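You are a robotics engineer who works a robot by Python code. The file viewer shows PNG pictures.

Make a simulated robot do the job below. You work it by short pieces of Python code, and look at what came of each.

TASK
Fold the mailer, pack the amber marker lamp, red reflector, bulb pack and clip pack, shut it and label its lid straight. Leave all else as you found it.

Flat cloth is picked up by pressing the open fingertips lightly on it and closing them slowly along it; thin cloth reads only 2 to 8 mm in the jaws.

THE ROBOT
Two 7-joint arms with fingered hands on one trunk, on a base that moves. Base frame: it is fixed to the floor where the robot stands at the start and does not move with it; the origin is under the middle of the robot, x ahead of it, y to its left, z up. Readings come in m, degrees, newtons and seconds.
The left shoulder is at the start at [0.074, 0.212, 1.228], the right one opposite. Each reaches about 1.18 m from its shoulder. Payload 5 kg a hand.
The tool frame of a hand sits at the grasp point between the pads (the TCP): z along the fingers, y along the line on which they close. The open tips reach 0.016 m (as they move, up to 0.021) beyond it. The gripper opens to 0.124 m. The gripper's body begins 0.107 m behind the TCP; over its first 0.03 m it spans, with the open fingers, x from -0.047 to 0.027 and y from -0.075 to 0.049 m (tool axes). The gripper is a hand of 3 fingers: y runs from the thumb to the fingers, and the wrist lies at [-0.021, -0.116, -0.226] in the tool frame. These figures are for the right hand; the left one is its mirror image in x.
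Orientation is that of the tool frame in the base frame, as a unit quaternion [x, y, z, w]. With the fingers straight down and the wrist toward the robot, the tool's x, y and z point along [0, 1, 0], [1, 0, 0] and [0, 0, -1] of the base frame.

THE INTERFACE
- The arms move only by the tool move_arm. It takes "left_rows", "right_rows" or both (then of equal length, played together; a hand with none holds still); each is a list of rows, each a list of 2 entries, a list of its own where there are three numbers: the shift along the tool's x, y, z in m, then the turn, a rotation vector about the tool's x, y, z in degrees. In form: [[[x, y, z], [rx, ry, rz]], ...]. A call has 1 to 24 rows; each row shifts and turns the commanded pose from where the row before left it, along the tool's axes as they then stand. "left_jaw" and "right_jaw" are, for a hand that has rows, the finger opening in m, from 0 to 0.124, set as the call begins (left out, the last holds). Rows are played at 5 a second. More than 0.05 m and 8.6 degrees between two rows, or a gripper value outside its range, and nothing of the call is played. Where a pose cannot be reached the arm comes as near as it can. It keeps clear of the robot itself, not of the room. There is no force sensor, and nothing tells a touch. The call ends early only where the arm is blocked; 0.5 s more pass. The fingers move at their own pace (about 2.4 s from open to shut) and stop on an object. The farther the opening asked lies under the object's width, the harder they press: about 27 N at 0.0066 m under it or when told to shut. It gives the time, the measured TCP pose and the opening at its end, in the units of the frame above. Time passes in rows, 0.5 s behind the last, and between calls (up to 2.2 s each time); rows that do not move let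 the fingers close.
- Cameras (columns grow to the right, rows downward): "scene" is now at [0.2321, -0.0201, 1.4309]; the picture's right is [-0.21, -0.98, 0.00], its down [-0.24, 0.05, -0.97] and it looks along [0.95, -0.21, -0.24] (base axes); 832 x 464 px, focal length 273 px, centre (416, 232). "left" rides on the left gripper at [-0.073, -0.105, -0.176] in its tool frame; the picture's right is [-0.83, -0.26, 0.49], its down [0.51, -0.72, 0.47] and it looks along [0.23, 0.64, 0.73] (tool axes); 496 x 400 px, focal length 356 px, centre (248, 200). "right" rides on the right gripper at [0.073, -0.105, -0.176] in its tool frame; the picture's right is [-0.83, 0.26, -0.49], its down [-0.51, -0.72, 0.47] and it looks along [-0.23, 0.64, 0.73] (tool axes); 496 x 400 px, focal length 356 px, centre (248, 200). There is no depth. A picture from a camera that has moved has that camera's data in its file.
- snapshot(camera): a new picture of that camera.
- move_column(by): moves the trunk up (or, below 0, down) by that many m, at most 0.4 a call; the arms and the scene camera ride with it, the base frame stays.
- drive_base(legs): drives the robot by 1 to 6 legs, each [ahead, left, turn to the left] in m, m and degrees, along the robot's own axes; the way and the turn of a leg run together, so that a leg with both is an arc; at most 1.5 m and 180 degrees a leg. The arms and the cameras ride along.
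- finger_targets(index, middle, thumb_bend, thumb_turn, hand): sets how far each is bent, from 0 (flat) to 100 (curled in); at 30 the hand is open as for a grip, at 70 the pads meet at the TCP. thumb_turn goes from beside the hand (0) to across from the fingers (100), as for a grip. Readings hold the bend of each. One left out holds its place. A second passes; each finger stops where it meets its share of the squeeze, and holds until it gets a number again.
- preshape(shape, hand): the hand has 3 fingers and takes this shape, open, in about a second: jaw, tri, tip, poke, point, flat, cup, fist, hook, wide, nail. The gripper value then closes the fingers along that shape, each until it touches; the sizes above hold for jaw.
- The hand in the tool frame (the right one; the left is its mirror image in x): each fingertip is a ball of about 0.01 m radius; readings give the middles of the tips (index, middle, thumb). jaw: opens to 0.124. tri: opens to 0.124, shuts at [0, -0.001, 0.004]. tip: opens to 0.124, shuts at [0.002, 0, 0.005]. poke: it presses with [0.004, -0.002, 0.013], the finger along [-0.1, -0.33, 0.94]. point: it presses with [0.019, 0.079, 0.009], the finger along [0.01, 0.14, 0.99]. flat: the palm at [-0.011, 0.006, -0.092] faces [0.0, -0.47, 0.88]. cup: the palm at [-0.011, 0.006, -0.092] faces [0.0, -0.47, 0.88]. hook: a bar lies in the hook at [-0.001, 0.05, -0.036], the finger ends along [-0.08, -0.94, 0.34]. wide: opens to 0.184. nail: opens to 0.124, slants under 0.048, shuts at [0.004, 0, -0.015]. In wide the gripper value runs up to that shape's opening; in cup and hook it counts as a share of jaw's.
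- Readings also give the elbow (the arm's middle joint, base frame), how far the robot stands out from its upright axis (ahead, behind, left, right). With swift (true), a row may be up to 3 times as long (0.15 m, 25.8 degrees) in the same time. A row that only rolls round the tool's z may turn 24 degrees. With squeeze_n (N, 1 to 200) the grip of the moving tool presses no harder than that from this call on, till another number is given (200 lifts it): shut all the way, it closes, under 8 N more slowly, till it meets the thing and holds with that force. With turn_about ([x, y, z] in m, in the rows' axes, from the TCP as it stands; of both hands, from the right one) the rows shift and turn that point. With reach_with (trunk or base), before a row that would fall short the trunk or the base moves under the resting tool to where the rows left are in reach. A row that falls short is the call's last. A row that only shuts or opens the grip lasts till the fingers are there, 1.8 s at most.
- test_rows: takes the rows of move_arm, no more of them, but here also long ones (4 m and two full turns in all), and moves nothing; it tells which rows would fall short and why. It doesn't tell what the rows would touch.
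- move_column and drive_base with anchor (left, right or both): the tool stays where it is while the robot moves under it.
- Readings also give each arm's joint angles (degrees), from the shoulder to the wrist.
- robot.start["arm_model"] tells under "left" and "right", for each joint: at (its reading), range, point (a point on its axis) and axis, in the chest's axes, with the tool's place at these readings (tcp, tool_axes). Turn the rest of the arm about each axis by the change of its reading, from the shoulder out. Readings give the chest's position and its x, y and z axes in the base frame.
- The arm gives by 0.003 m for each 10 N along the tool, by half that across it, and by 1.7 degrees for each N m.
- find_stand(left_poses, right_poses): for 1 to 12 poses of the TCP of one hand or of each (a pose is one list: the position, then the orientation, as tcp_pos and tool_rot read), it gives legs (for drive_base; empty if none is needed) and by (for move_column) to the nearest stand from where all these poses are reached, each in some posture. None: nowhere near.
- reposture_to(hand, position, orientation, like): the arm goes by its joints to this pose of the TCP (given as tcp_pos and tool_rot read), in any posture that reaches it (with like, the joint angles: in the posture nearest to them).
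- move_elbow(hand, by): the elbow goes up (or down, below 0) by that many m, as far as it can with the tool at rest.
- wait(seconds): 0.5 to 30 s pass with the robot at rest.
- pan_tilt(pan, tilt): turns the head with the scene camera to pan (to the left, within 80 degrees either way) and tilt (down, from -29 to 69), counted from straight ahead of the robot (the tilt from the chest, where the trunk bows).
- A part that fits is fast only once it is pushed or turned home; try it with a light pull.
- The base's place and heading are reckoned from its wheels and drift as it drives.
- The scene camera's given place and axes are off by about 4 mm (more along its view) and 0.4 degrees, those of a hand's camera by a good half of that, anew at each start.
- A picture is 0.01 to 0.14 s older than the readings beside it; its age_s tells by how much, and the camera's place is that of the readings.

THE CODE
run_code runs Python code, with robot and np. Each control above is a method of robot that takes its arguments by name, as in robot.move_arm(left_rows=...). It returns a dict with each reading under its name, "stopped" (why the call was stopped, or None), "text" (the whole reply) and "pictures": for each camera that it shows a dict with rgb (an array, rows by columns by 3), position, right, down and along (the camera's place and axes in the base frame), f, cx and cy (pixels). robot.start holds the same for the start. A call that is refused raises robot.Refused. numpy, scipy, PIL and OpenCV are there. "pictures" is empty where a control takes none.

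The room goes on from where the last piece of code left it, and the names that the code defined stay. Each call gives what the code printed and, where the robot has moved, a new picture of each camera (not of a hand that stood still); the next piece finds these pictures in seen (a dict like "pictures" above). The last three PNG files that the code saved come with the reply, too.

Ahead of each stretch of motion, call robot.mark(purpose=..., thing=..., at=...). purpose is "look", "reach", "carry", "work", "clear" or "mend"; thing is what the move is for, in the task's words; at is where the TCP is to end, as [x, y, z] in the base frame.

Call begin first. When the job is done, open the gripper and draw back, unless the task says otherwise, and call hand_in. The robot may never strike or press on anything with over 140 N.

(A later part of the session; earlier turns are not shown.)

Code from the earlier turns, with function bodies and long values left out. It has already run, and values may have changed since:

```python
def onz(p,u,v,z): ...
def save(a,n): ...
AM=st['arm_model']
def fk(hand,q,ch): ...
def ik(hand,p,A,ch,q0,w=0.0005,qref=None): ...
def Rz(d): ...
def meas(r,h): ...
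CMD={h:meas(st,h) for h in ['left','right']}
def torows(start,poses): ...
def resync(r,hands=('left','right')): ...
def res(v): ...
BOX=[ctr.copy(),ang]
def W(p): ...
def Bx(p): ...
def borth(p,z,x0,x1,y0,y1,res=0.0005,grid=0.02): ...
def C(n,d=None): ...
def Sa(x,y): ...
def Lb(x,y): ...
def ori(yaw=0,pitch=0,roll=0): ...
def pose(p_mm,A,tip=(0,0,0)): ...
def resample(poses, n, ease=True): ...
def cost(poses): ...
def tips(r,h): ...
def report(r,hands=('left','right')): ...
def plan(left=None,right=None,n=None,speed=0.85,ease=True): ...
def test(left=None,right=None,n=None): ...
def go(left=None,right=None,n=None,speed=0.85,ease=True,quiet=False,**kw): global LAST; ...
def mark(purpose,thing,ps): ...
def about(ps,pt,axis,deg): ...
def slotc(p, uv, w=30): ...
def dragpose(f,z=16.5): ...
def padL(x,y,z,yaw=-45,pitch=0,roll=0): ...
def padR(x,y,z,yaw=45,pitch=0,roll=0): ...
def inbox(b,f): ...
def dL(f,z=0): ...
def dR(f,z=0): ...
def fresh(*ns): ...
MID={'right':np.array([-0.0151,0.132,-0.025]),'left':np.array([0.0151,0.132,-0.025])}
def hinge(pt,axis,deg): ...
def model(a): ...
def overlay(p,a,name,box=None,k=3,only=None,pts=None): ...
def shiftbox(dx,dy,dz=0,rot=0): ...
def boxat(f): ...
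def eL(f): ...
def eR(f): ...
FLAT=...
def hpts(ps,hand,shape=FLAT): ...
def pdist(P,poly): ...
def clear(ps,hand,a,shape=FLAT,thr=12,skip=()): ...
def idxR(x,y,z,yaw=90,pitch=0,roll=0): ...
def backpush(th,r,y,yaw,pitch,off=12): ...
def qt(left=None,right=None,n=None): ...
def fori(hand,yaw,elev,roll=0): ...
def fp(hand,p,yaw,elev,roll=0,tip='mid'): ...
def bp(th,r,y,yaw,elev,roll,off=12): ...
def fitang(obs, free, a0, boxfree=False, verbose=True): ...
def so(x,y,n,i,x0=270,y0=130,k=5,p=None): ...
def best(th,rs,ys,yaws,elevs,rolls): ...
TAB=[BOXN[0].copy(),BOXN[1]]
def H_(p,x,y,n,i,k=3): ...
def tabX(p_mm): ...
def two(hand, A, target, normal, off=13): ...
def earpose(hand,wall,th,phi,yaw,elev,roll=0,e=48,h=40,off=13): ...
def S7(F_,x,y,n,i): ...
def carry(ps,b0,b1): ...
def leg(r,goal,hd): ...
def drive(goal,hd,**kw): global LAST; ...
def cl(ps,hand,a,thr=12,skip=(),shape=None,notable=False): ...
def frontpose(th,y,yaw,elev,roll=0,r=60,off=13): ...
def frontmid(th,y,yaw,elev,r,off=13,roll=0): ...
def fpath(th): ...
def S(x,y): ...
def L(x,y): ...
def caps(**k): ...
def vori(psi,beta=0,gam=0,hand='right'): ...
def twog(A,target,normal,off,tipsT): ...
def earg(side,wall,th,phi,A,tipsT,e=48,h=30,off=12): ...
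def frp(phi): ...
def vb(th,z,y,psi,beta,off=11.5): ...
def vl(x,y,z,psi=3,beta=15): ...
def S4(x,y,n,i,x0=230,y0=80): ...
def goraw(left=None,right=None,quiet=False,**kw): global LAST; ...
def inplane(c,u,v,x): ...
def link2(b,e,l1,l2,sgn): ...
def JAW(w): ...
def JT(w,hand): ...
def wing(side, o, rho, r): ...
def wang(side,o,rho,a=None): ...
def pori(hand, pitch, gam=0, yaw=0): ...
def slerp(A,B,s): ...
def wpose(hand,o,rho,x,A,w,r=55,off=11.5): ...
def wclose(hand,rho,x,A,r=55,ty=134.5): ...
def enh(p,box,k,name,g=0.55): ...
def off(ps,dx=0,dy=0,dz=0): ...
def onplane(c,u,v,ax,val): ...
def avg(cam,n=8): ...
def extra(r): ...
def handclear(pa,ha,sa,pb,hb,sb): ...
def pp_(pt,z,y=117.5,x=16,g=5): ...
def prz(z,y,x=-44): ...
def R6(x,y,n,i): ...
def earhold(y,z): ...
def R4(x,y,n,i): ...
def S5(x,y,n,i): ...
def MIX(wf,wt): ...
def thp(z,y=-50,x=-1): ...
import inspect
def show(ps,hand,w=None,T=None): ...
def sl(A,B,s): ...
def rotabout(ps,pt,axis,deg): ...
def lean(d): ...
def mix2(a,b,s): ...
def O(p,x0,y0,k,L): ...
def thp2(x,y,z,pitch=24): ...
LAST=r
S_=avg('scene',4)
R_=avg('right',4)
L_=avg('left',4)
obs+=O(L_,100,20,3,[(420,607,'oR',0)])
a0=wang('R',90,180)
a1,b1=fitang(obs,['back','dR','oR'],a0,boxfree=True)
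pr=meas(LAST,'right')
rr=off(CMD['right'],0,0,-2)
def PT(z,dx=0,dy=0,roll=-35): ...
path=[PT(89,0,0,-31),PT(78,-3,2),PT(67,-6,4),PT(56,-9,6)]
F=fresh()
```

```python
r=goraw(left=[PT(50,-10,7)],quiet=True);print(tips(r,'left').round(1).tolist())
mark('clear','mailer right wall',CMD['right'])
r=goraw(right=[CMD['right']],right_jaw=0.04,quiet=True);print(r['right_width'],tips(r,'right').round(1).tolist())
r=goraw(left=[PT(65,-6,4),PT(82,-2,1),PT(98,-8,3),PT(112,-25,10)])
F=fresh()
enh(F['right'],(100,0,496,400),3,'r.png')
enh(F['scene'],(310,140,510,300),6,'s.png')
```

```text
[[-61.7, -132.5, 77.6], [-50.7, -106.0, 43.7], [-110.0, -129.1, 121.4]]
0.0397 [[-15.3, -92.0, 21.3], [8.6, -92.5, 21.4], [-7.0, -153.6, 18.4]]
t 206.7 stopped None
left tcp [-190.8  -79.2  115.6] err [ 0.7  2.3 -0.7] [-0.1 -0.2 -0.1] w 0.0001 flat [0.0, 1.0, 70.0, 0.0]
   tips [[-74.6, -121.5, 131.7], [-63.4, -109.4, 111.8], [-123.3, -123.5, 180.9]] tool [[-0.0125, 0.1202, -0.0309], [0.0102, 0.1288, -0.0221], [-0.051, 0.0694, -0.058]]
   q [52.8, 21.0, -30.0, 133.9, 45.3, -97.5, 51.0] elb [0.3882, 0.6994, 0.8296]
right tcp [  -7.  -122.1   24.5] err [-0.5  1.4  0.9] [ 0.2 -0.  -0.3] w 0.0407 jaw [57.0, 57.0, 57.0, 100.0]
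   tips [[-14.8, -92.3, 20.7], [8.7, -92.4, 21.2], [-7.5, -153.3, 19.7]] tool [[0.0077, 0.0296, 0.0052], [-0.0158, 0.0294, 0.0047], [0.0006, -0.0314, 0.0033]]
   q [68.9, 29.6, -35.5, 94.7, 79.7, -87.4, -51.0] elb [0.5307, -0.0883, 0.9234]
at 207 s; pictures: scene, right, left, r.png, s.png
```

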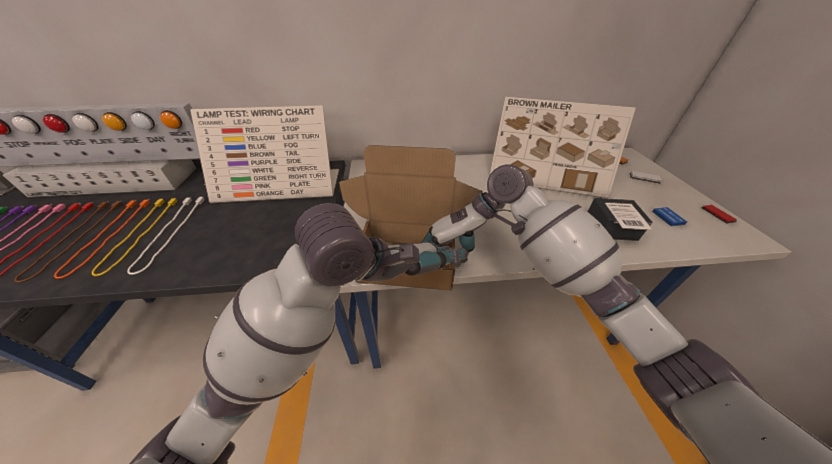

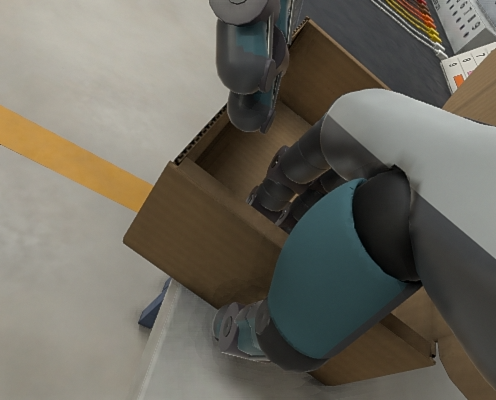

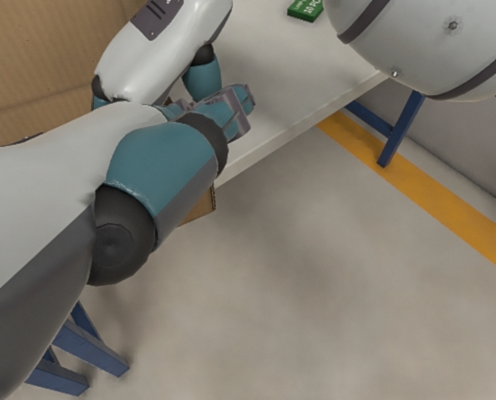

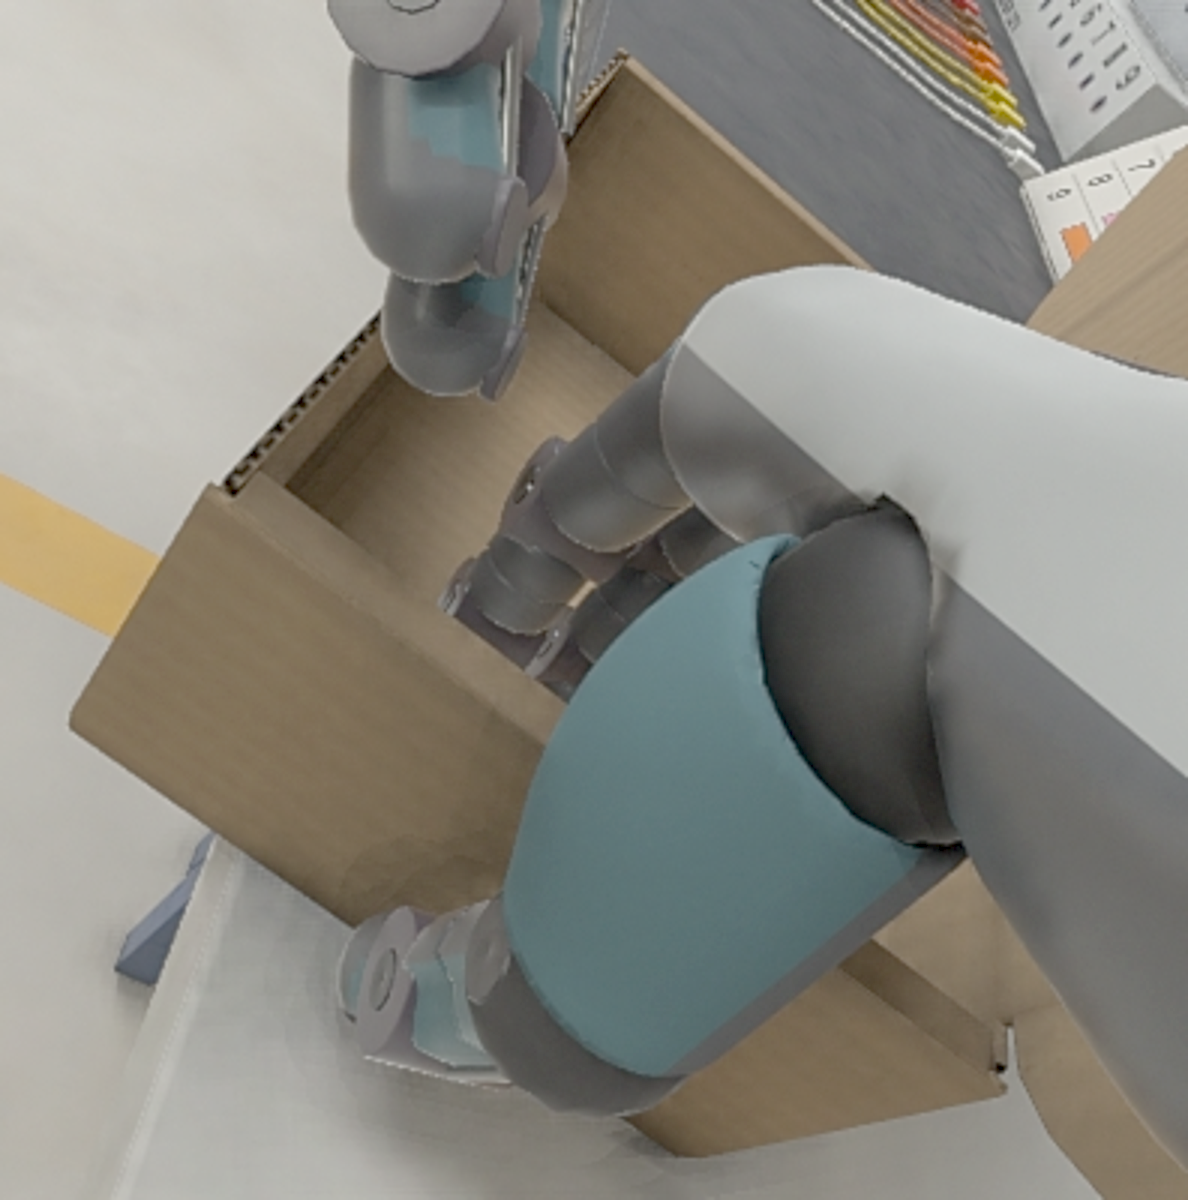

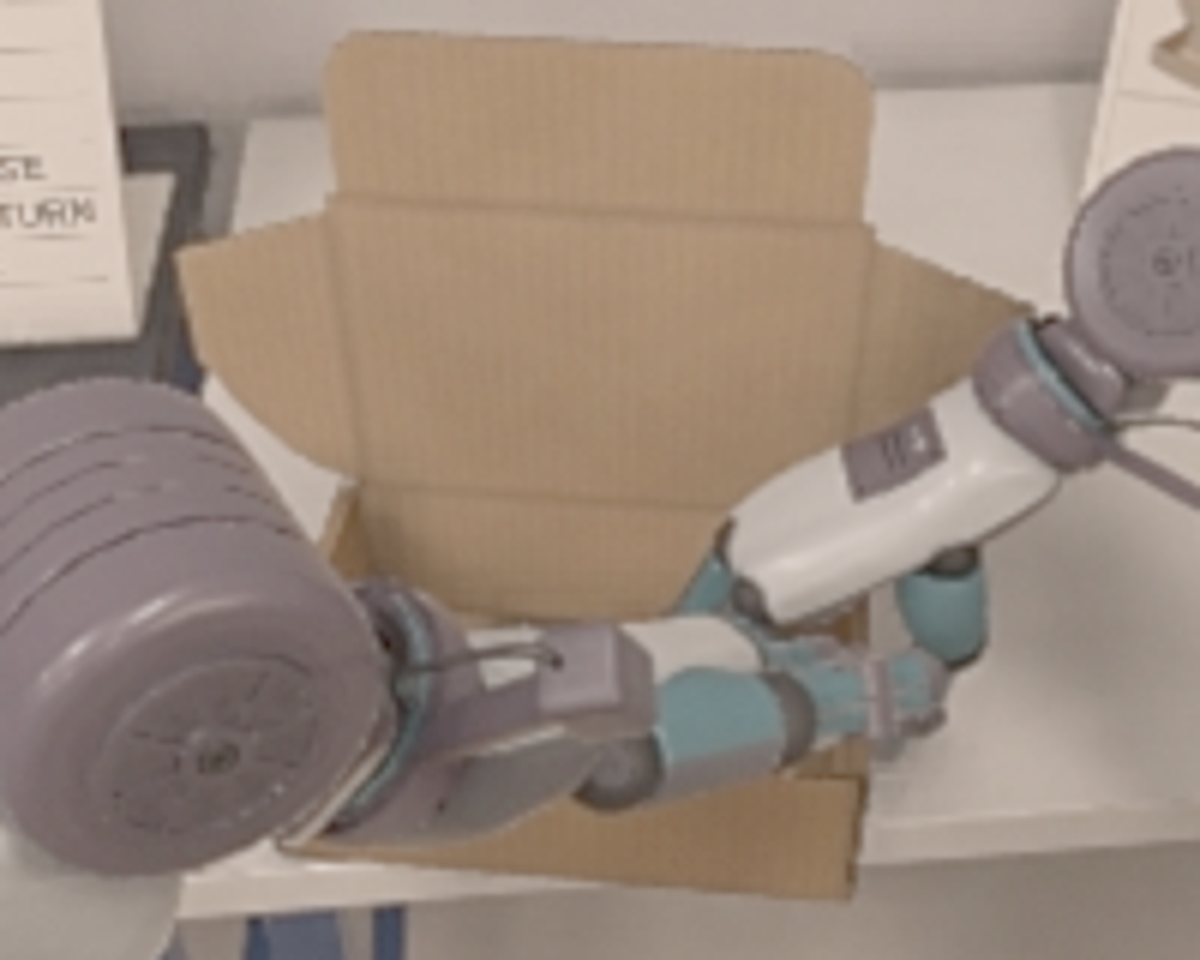

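```python
S_=avg('scene',4);R_=avg('right',6)
obs=O(S_,310,140,6,[(279,847,'front',0),(848,898,'front',6),(866,780,'oR',1),(327,197,'lid',1),(874,226,'lid',2),(176,250,'dL',5),(1035,305,'dR',5)])
obs+=O(R_,100,0,3,[(71,722,'oR',0),(211,486,'oR',1),(1005,1088,'oR',2),(680,1158,'oR',3),(622,52,'front',1)])
a1,b1=fitang(obs,['back','dR','oR','front'],a0,boxfree=True)
BOX[:]=b1
overlay(R_,a0,'r.png',k=3,box=(100,0,496,400),only=('sR','iR','oR','front','base'))
enh(R_,(150,110,310,250),7,'r2.png')
overlay(R_,wang('R',90,158),'r3.png',k=7,box=(150,110,310,250),only=('sR','iR','base'))
print(tips(LAST,'right').round(1),BOX,tabX([0,0,0]).round())
```

```text
{'back': np.float64(89.7), 'dR': np.float64(2.4), 'oR': np.float64(90.2), 'front': np.float64(88.8), 'dx': np.float64(15.5), 'dy': np.float64(-18.8), 'rot': np.float64(-8.7)} res [ 0.4  1.  -1.2  0.8 -0.2  0.9 -0.4 -0.5 -0.2 -0.2 -1.1 -0.2  1.  -0.1 -1.1 -0.7 -0.  -0.7  0.6  0.4  2.   0.3 -0.7  0.8]
[[ -18.9  -77.2   20.7]
 [   4.4  -73.8   21.2]
 [  -2.5 -136.4   19.7]] [array([0.8442263 , 0.39071248, 0.82048828]), np.float64(-1.9262165648749168)] [34. 10.  0.]
at 207 s; pictures: r.png, r2.png, r3.png
```

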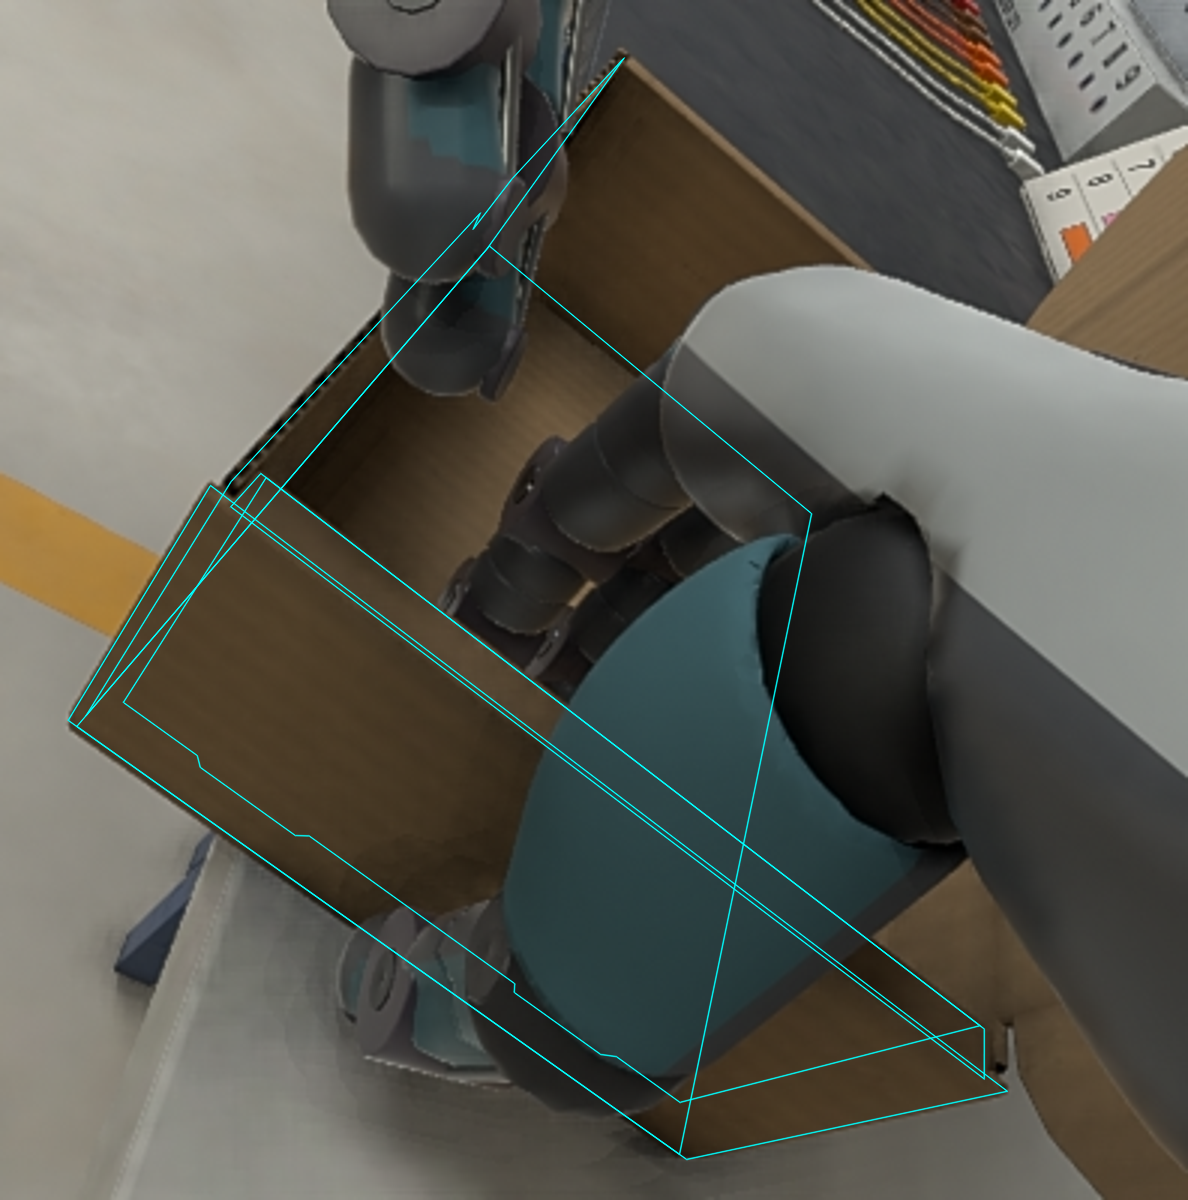

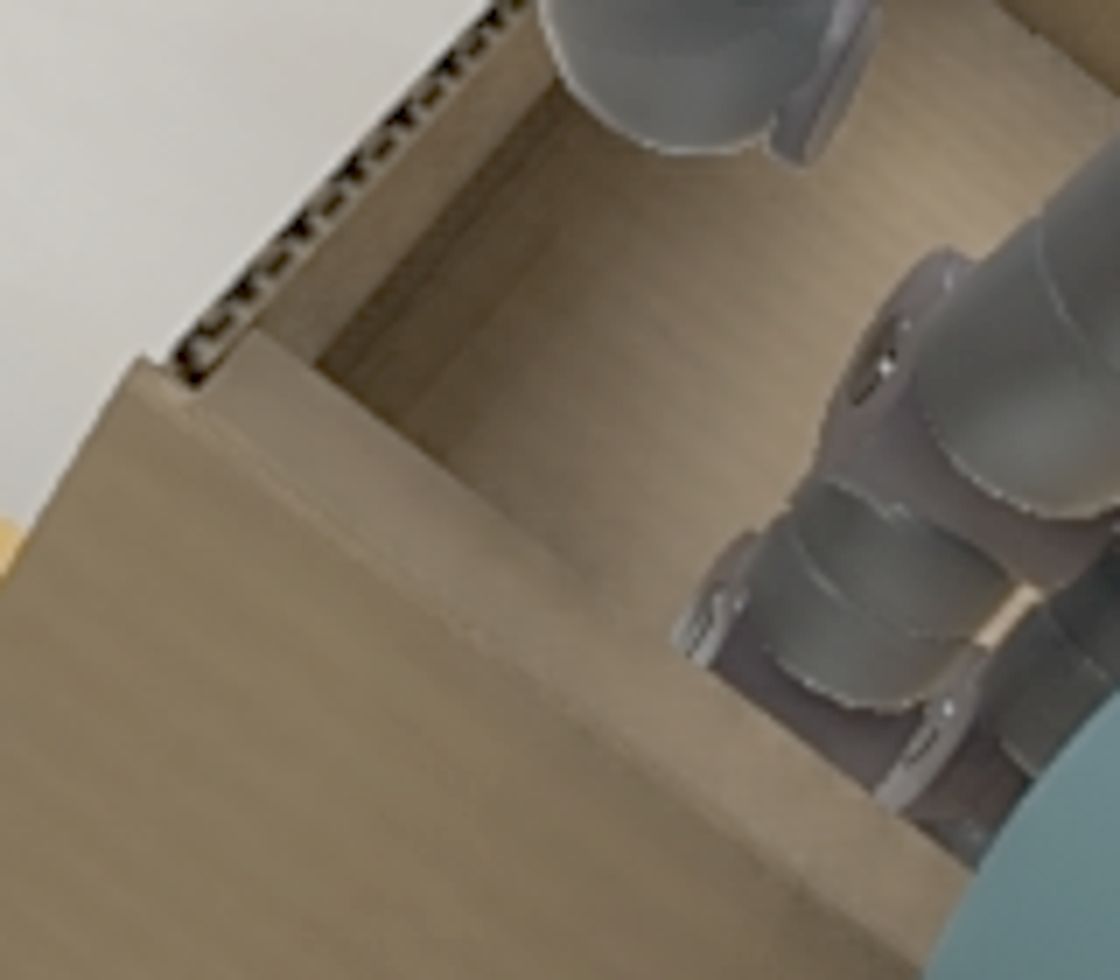

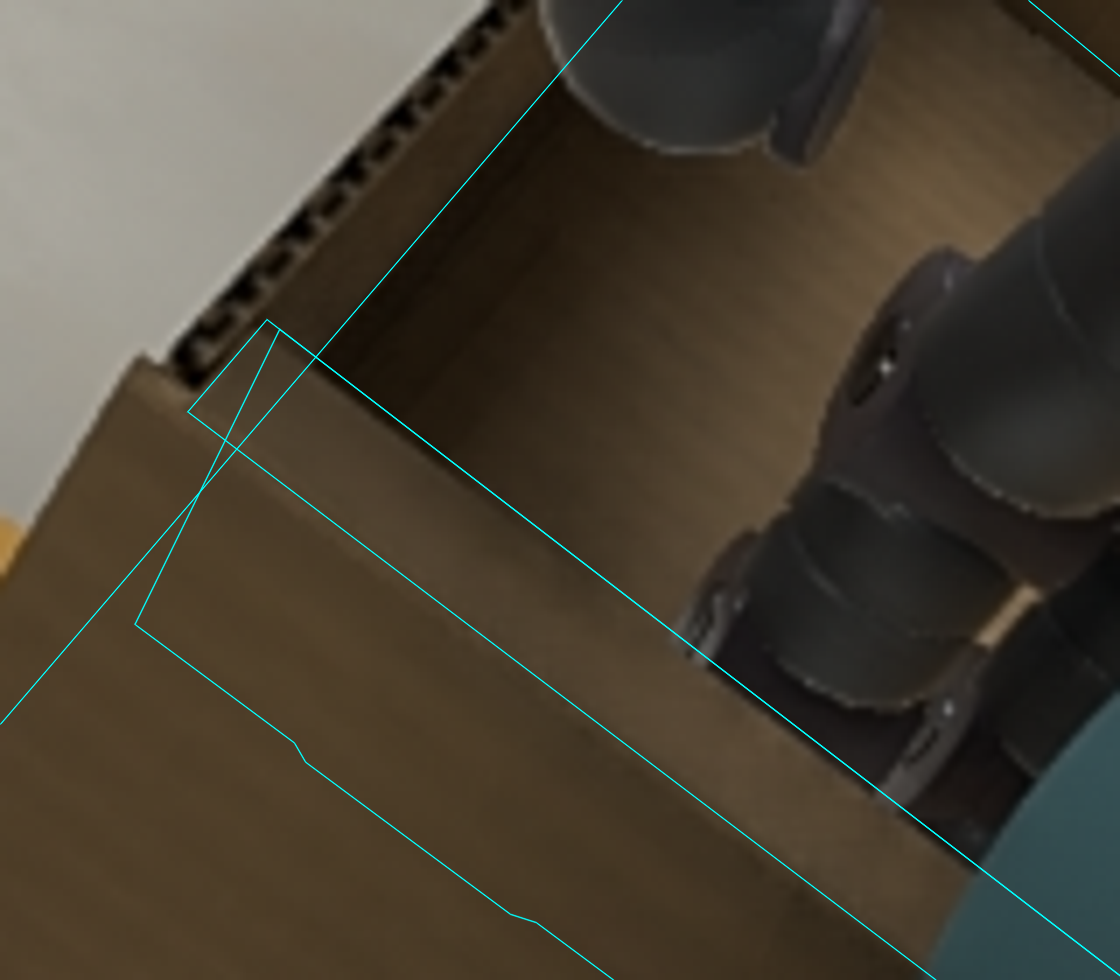

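```python
print({k:robot.start[k] for k in ('left_tcp_pos','left_tool_rot','left_joint angles','left_elbow','right_tcp_pos','right_tool_rot')})
print(AM['left']['range'],AM['right']['range'],TAB)
def TW(p_mm): return TAB[0]+Rz(TAB[1])@np.array(p_mm,float)/1000
def WT(p): return Rz(-TAB[1])@(np.array(p)-TAB[0])*1000
print(WT([0.124,0.314,0]).round())
enh(avg('scene',6),(470,80,800,290),4,'s.png',0.8)
```

```text
{'left_tcp_pos': [0.6814, -0.1278, 0.9619], 'left_tool_rot': [0.707, 0.707, 0.0, -0.001], 'left_joint angles': [70.3, -0.1, -43.3, 110.0, 3.8, -113.9, 44.8], 'left_elbow': [0.4142, 0.1877, 0.8909], 'right_tcp_pos': [0.4538, -0.5001, 1.0422], 'right_tool_rot': [0.707, 0.707, -0.001, 0.0]}
[[-66.0, 170.0], [-23.0, 147.0], [-147.0, 147.0], [2.0, 144.0], [-164.0, 164.0], [-115.0, 115.0], [-172.0, 172.0]] [[-66.0, 170.0], [-23.0, 147.0], [-147.0, 147.0], [2.0, 144.0], [-164.0, 164.0], [-115.0, 115.0], [-172.0, 172.0]] [array([0.81224333, 0.37466047, 0.82048828]), np.float64(9.759936666376223)]
[-689.   57. -820.]
at 207 s; pictures: s.png
```

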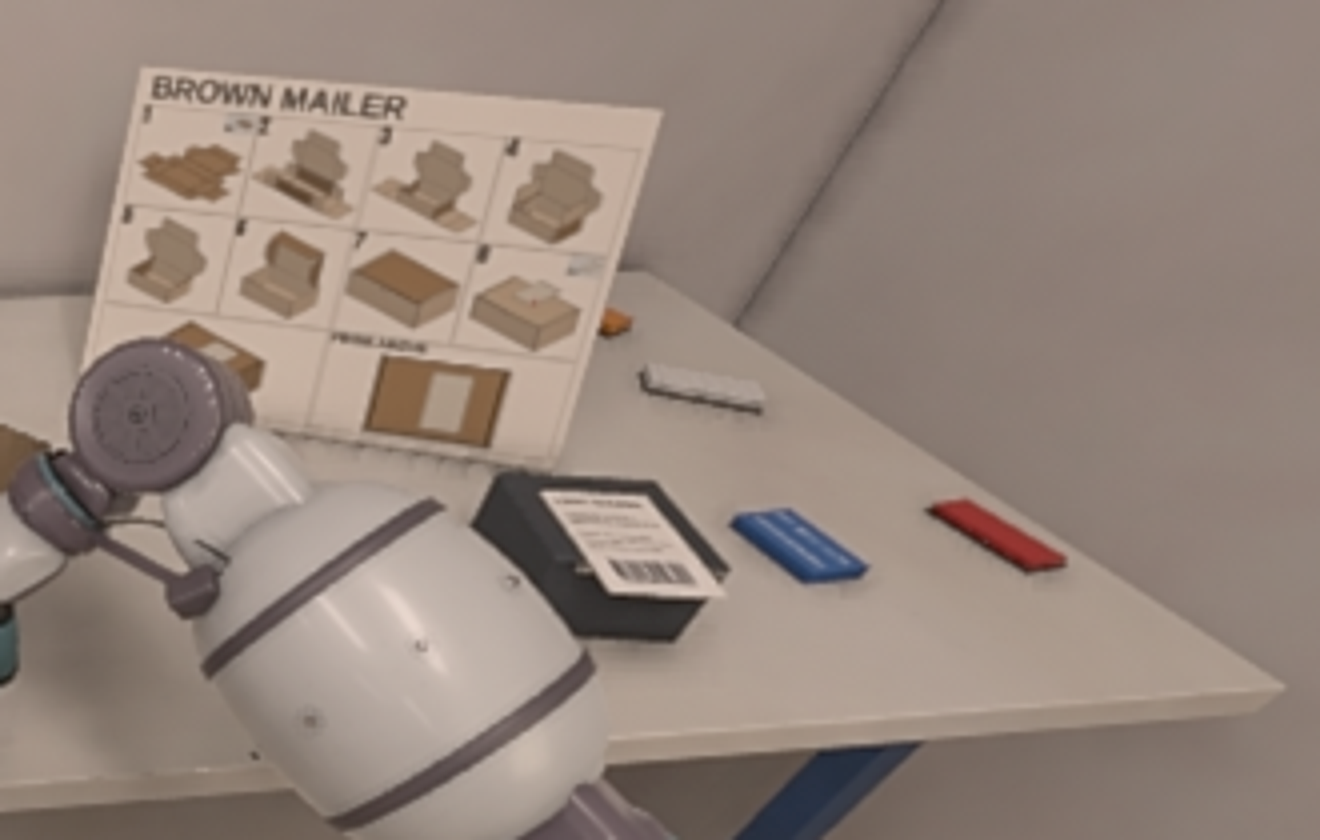

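```python
S_=avg('scene',6)
def ST(x,y,z): return WT(onz(S_,470+x/4,80+y/4,0.8185+z)).round()[:2].tolist()
print('amber',ST(618,315,.018),'white',ST(648,368,.018),ST(760,385,.018),'red',ST(935,507,.01),ST(968,500,.01),ST(1064,560,.01),ST(1028,566,.01))
print('bulb',ST(735,516,.014),ST(787,509,.014),ST(866,565,.014),ST(806,572,.014))
print('card',ST(553,468,0),'table',ST(1284,685,0),ST(645,272,0))
print('disp',ST(578,638,0),ST(678,640,0),ST(473,523,0))
save(S_['rgb'],'s.png')
def RB(p,r=None):
    x,y,h=(r or LAST)['robot x, y, heading'];return np.array([x,y,0])+Rz(h)@np.array(p,float)
def fw(hand,pw,yaw,elev,roll):   # flat-hand pose, world tip and world yaw
    A=fori(hand,yaw-BOX[1],elev,roll);return (np.array(pw)-A@MID[hand],A)
ch=(np.array(LAST['chest position']),np.array(LAST['chest axes']).T)
for tip,yaw,el in (((.50,.24,1.0),-30,0),((.48,.22,.92),-35,-10),((.45,.20,.85),-40,-20)):
    pk=fw('left',RB(tip),4.5+yaw,el,-90)
    q,e=ik('left',pk[0],pk[1],ch,np.array(LAST['left_joint angles']))
    print(tip,q.round(),round(e,4),fk('left',q,ch)[2][[0,3,5]].round(2).tolist(),qt(left=[pk]))
```

```text
amber [523.0, -957.0] white [415.0, -913.0] [374.0, -999.0] red [185.0, -1011.0] [192.0, -1048.0] [110.0, -1052.0] [106.0, -1016.0]
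bulb [185.0, -826.0] [190.0, -877.0] [115.0, -882.0] [112.0, -828.0]
card [284.0, -737.0] table [-23.0, -1093.0] [653.0, -1093.0]
disp [71.0, -618.0] [62.0, -692.0] [213.0, -619.0]
(0.5, 0.24, 1.0) [ 12.  -3.  46. 140. 104. -92.  36.] 0.0 [[0.19, 0.45, 1.23], [0.07, 0.52, 0.76], [0.35, 0.78, 0.99]] (10, 'ok')
(0.48, 0.22, 0.92) [  7.  -0.  42. 138.  99. -96.  35.] 0.0 [[0.19, 0.45, 1.23], [0.03, 0.54, 0.77], [0.35, 0.78, 0.97]] (10, 'ok')
(0.45, 0.2, 0.85) [  2.   3.  37. 137.  94. -99.  34.] 0.0 [[0.19, 0.45, 1.23], [-0.0, 0.56, 0.79], [0.35, 0.77, 0.95]] (9, 'ok')
at 207 s; pictures: scene, s.png
```

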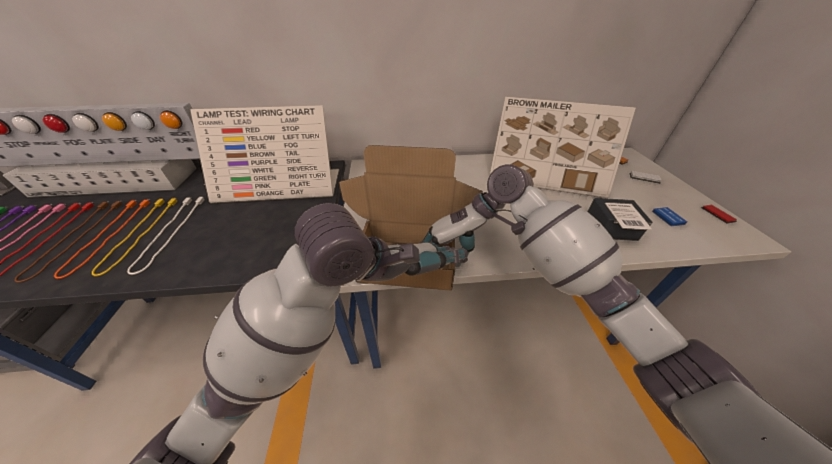

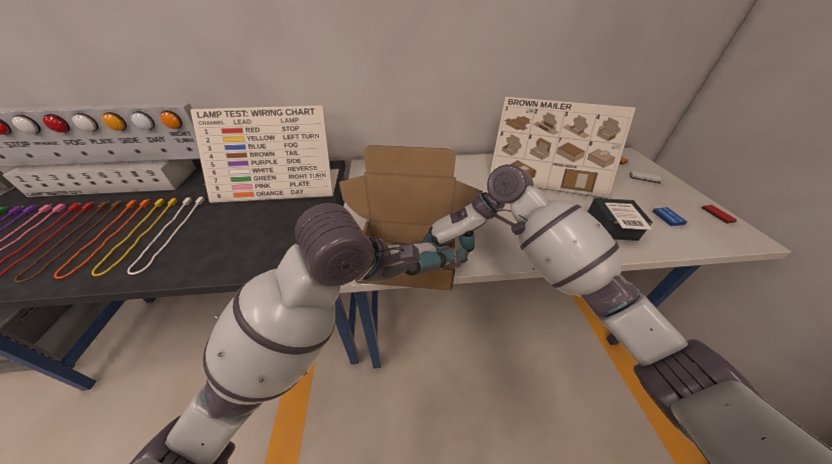

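```python
PK=fw('left',RB((.48,.24,.98)),4.5-32,-3,-90)
half=mix2(CMD['left'],PK,0.6)
mark('clear','mailer',half)
r=go(left=[half])
S_=avg('scene',6);L_=avg('left',4)
enh(S_,(350,200,490,300),8,'s.png')
overlay(S_,wang('R',90,180),'s2.png',k=8,box=(350,200,490,300),only=('sR','iR','iL','base'))
```

```text
!! time_s: 208.2
left_tcp_pos: [0.5703, 0.4096, 0.959]
left_tool_rot: [0.675, 0.587, -0.362, 0.263]
left_width: 0.0001
left_shape: flat
left_bend: [0.0, 0.0, 70.0, 0.0]
left_fingertips: [[-0.0162, 0.1194, -0.0295], [0.0153, 0.1315, -0.024], [-0.051, 0.0694, -0.058]]
left_joint angles: [25.4, 28.3, -0.6, 143.9, 66.4, -79.3, 46.6]
left_elbow: [0.1843, 0.7574, 0.805]
left hand out of reach, approached as far as the arm can: row 5 (row 5: joint 4 at its end (1 is at the shoulder); short by 0.023 m and 4.0 degrees)
right_tcp_pos: [0.8354, 0.2856, 0.8449]
right_tool_rot: [-0.058, 0.998, 0.025, -0.001]
right_width: 0.0404
right_shape: jaw
right_bend: [57.0, 57.0, 57.0, 100.0]
right_fingertips: [[0.0077, 0.0296, 0.0052], [-0.0158, 0.0294, 0.0047], [0.0007, -0.0302, 0.0036]]
right_joint angles: [68.9, 29.6, -35.5, 94.7, 79.7, -87.4, -51.0]
right_elbow: [0.5307, -0.0883, 0.9234]
left joints allow a turn about the tool's z of: [230.0, 0.0]
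trunk travel left (down, up): [-0.423, 0.141]
robot x, y, heading: [0.1242, 0.3144, 4.5]
stands out: [0.787, 0.262, 0.523, 0.525]
chest position: [0.1819, 0.3174, 1.2389]
chest axes: [[0.8797, 0.0658, -0.4709], [-0.0743, 0.9972, 0.0004], [0.4697, 0.0347, 0.8822]]
head pan, tilt: [0.1, 42.1]
rows 7
t 208.2 stopped None
left tcp [-274.4    9.7  138.5] err [ 41.9 -49.4 -16. ] [ 3.7 12.   0.8] w 0.0001 flat [0.0, 0.0, 70.0, 0.0]
   tips [[-152.4, 6.4, 160.8], [-140.4, 19.4, 131.5], [-198.4, 14.8, 209.1]] tool [[-0.0162, 0.1194, -0.0295], [0.0153, 0.1315, -0.024], [-0.051, 0.0694, -0.058]]
   q [25.4, 28.3, -0.6, 143.9, 66.4, -79.3, 46.6] elb [0.1843, 0.7574, 0.805]
at 208 s; pictures: scene, left, s.png, s2.png
```

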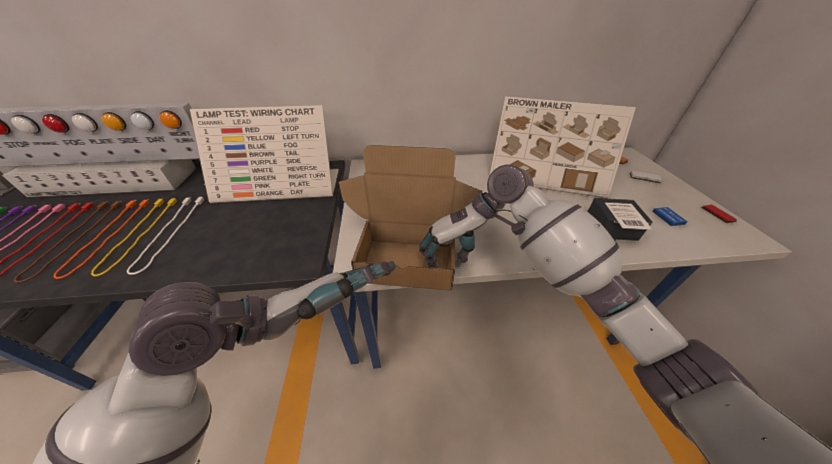

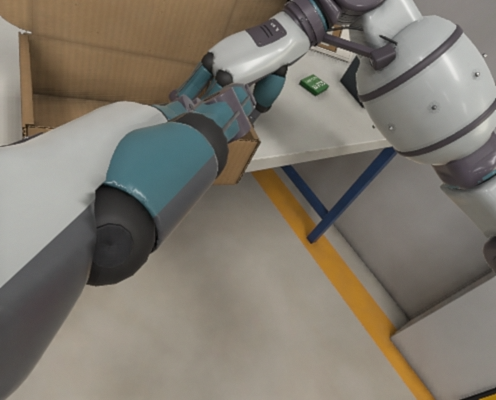

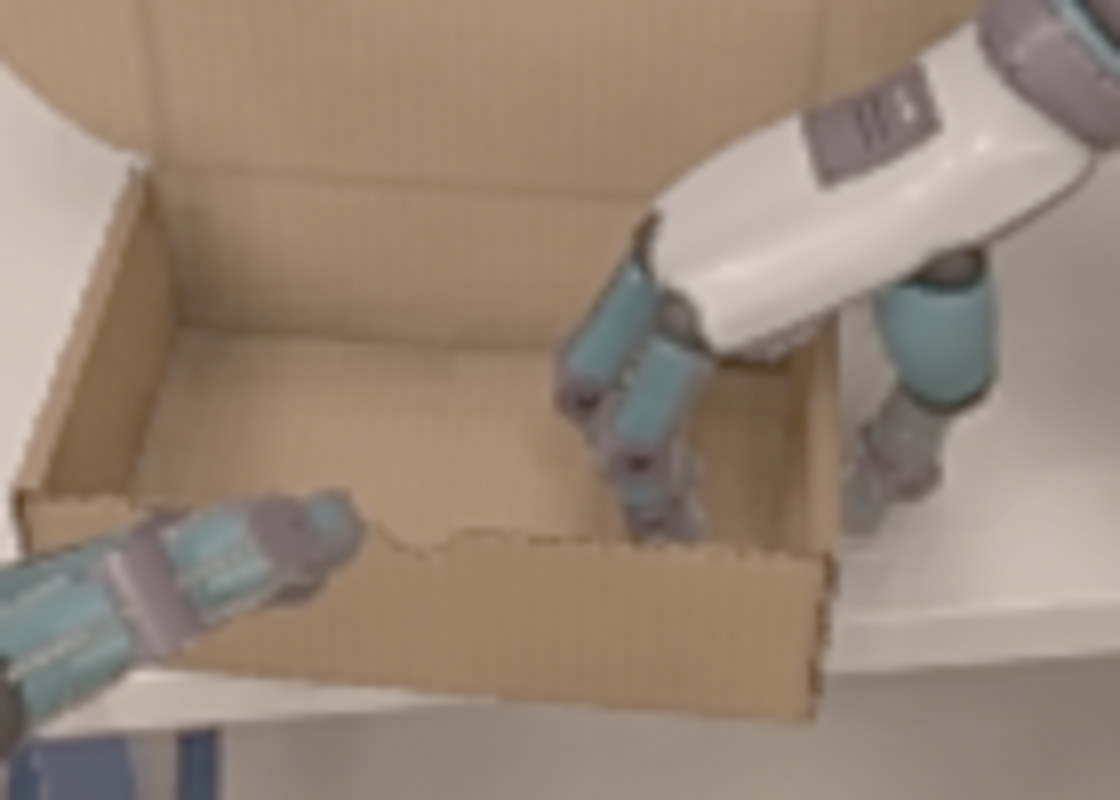

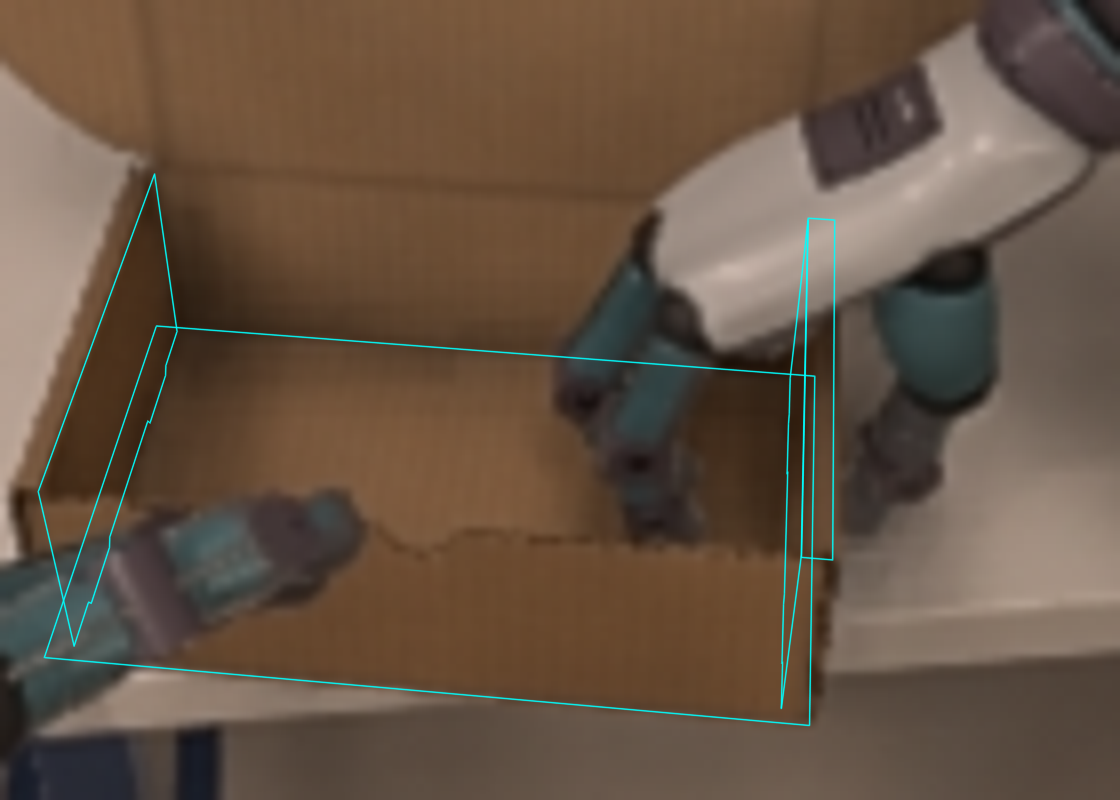

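```python
resync(LAST,('left',))
t=robot.test_rows(left_rows=torows(CMD['left'],plan([PK],None)[0]['left']));print(t['text'][:900])
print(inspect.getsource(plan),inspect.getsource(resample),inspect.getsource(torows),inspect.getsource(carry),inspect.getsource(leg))
```

```text
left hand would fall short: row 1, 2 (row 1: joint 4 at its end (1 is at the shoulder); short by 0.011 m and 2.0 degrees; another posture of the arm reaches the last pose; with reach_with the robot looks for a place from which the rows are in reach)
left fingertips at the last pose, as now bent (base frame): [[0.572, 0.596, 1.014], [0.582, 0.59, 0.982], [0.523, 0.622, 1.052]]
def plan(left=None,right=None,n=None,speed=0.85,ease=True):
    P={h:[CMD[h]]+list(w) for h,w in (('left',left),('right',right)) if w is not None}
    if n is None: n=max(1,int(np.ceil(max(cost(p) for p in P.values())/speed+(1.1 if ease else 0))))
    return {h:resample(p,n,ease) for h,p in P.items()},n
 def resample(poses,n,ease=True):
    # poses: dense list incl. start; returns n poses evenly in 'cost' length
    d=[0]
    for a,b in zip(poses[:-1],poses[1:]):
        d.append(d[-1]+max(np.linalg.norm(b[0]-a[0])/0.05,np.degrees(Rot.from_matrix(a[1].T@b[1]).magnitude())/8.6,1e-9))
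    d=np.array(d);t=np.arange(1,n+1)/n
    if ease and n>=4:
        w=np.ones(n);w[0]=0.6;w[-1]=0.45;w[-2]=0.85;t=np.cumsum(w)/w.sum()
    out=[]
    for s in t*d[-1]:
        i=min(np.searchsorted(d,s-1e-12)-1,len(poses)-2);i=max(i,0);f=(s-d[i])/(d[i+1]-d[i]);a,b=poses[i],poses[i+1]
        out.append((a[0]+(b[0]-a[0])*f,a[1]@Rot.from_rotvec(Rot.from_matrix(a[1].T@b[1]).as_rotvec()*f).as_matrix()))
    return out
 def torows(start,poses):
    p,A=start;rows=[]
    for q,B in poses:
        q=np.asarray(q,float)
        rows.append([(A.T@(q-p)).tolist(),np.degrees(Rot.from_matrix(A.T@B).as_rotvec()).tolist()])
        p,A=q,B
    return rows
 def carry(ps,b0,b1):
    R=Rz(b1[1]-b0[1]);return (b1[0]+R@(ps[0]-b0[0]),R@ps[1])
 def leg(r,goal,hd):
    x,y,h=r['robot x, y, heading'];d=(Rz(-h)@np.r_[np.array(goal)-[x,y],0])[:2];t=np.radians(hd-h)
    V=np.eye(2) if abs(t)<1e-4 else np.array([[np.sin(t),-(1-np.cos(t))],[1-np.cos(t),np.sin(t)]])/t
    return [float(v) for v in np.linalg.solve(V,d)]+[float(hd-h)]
at 208 s; pictures: scene
```

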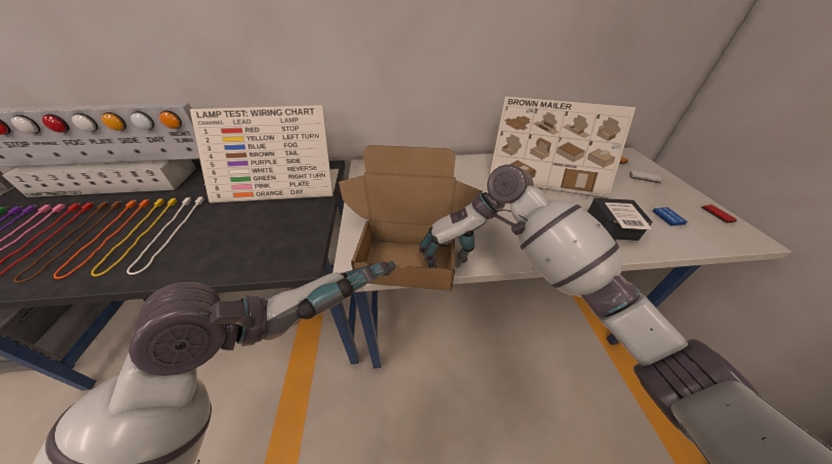

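```python
for tip,yaw,el in (((.50,.30,.97),-25,-3),((.50,.27,.95),-28,-5),((.48,.30,.92),-28,-8),((.52,.30,.98),-22,0)):
    pk=fw('left',RB(tip),4.5+yaw,el,-90)
    t=robot.test_rows(left_rows=torows(CMD['left'],plan([pk],None)[0]['left']))
    print(tip,t['text'][:150].replace('\n',' | '))
# box pose relative to the hand when it was last pinched
print(Bx(CMD['right'][0])*1000, CMD['right'][1].round(3))
```

```text
(0.5, 0.3, 0.97) left hand would fall short: row 2 (row 2: joint 4 at its end (1 is at the shoulder); short by 0.029 m and 5.0 degrees; another posture of the arm reac
(0.5, 0.27, 0.95) every row is in reach | left fingertips at the last pose, as now bent (base frame): [[0.59, 0.626, 0.984], [0.6, 0.622, 0.952], [0.541, 0.648, 1.024]]
(0.48, 0.3, 0.92) every row is in reach | left fingertips at the last pose, as now bent (base frame): [[0.569, 0.653, 0.955], [0.578, 0.65, 0.922], [0.522, 0.675, 0.997]]
(0.52, 0.3, 0.98) every row is in reach | left fingertips at the last pose, as now bent (base frame): [[0.605, 0.657, 1.013], [0.618, 0.653, 0.982], [0.551, 0.675, 1.048]
[  -5.94762542 -106.82699793   23.60813682] [[-0.993 -0.114 -0.006]
 [-0.114  0.992  0.052]
 [ 0.     0.052 -0.999]]
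at 208 s; pictures: scene
```

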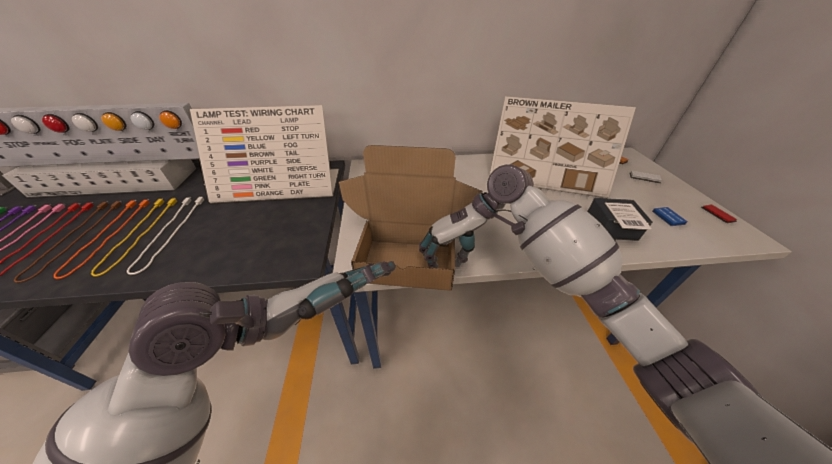

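```python
PK=fw('left',RB((.48,.30,.92)),4.5-28,-8,-90)
g=off(CMD['right'],0,-13,0)
mark('reach','mailer',g)
Pl,_=plan([PK],None,5);Pr,_=plan(None,[g],4)
r=goraw(left=Pl['left'],right=Pr['right']+[g],right_jaw=0.008,quiet=True);print(r['right_width'])
# the box as it will sit in the pinch
hy=np.degrees(np.arctan2(g[1][1,1],g[1][0,1]))-90
b0=[g[0]-Rz(hy)@np.array([-0.006,-0.1205,0.0236]),hy]
bT=[TW([88,-135,0]),TAB[1]]
pe=carry(g,b0,bT);pe=(np.r_[pe[0][:2],g[0][2]],pe[1])
print(hy,WT(g[0]).round(),WT(pe[0]).round(),qt(right=[pe]))
if r['right_width']>0.016:
    r=goraw(right=[g],quiet=True);print(r['right_width'])
mark('carry','mailer',pe)
r=go(right=[pe],n=8)
BOX[:]=bT
F=fresh()
overlay(F['scene'],a0,'s.png',box=(300,100,650,330),k=3)
overlay(F['right'],a0,'r.png',k=2)
```

```text
Traceback (most recent call last):
  File "code160", line 5, in <module>
    r=goraw(left=Pl['left'],right=Pr['right']+[g],right_jaw=0.008,quiet=True);print(r['right_width'])
  File "code82", line 10, in goraw
    r=robot.move_arm(**{h+'_rows':torows(CMD[h],p) for h,p in P.items()},**kw)
Refused: row 2 steps farther than a row can; nothing moved
at 208 s; pictures: scene
```

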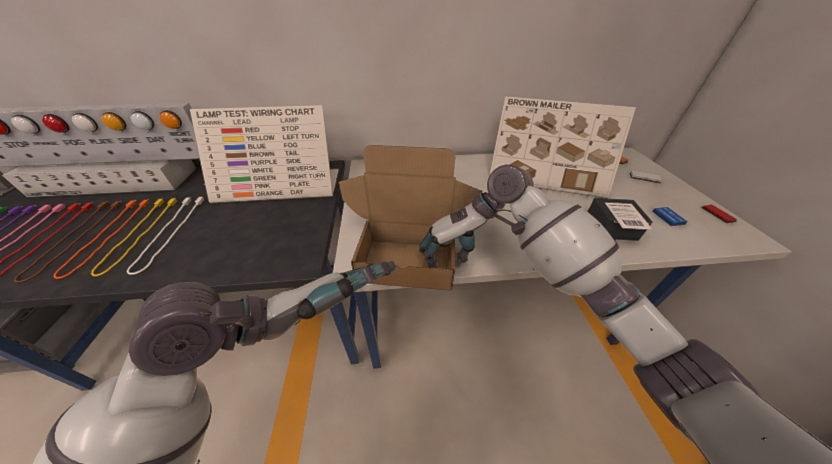

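```python
Pl,n=plan([PK],None);Pr,_=plan(None,[g],4);print(n,qt(left=[PK]))
r=goraw(left=Pl['left'],right=Pr['right']+[g]*(n-4),right_jaw=0.008,quiet=True);print(r['right_width'])
hy=np.degrees(np.arctan2(g[1][1,1],g[1][0,1]))-90
b0=[g[0]-Rz(hy)@np.array([-0.006,-0.1205,0.0236]),hy]
bT=[TW([88,-135,0]),TAB[1]]
pe=carry(g,b0,bT);pe=(np.r_[pe[0][:2],g[0][2]],pe[1])
print(hy,WT(g[0]).round(),WT(pe[0]).round(),qt(right=[pe]))
if r['right_width']>0.016:
    r=goraw(right=[g],quiet=True);print(r['right_width'])
mark('carry','mailer',pe)
r=go(right=[pe],n=8)
BOX[:]=bT
F=fresh()
overlay(F['scene'],a0,'s.png',box=(300,100,650,330),k=3)
overlay(F['right'],a0,'r.png',k=2)
```

```text
7 (7, 'ok')
0.0116
6.5434634842236505 [   4. -106.   24.] [  82. -255.   24.] (6, 'ok')
rows 8
t 212.2 stopped None
right tcp [  98.9 -248.1   24.9] err [-1.8  2.6  1.3] [ 0.  -0.   0.3] w 0.0094 jaw [69.0, 68.0, 67.0, 100.0]
   tips [[88.0, -237.9, 21.4], [110.6, -231.4, 20.6], [101.4, -260.5, 21.3]] tool [[0.0086, 0.012, 0.0041], [-0.0148, 0.0139, 0.005], [0.0, -0.0128, 0.0029]]
   q [76.4, 32.5, -32.3, 72.5, 85.7, -94.5, -72.4] elb [0.5608, -0.1082, 0.9779]
at 212 s; pictures: scene, right, left, s.png, r.png
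```

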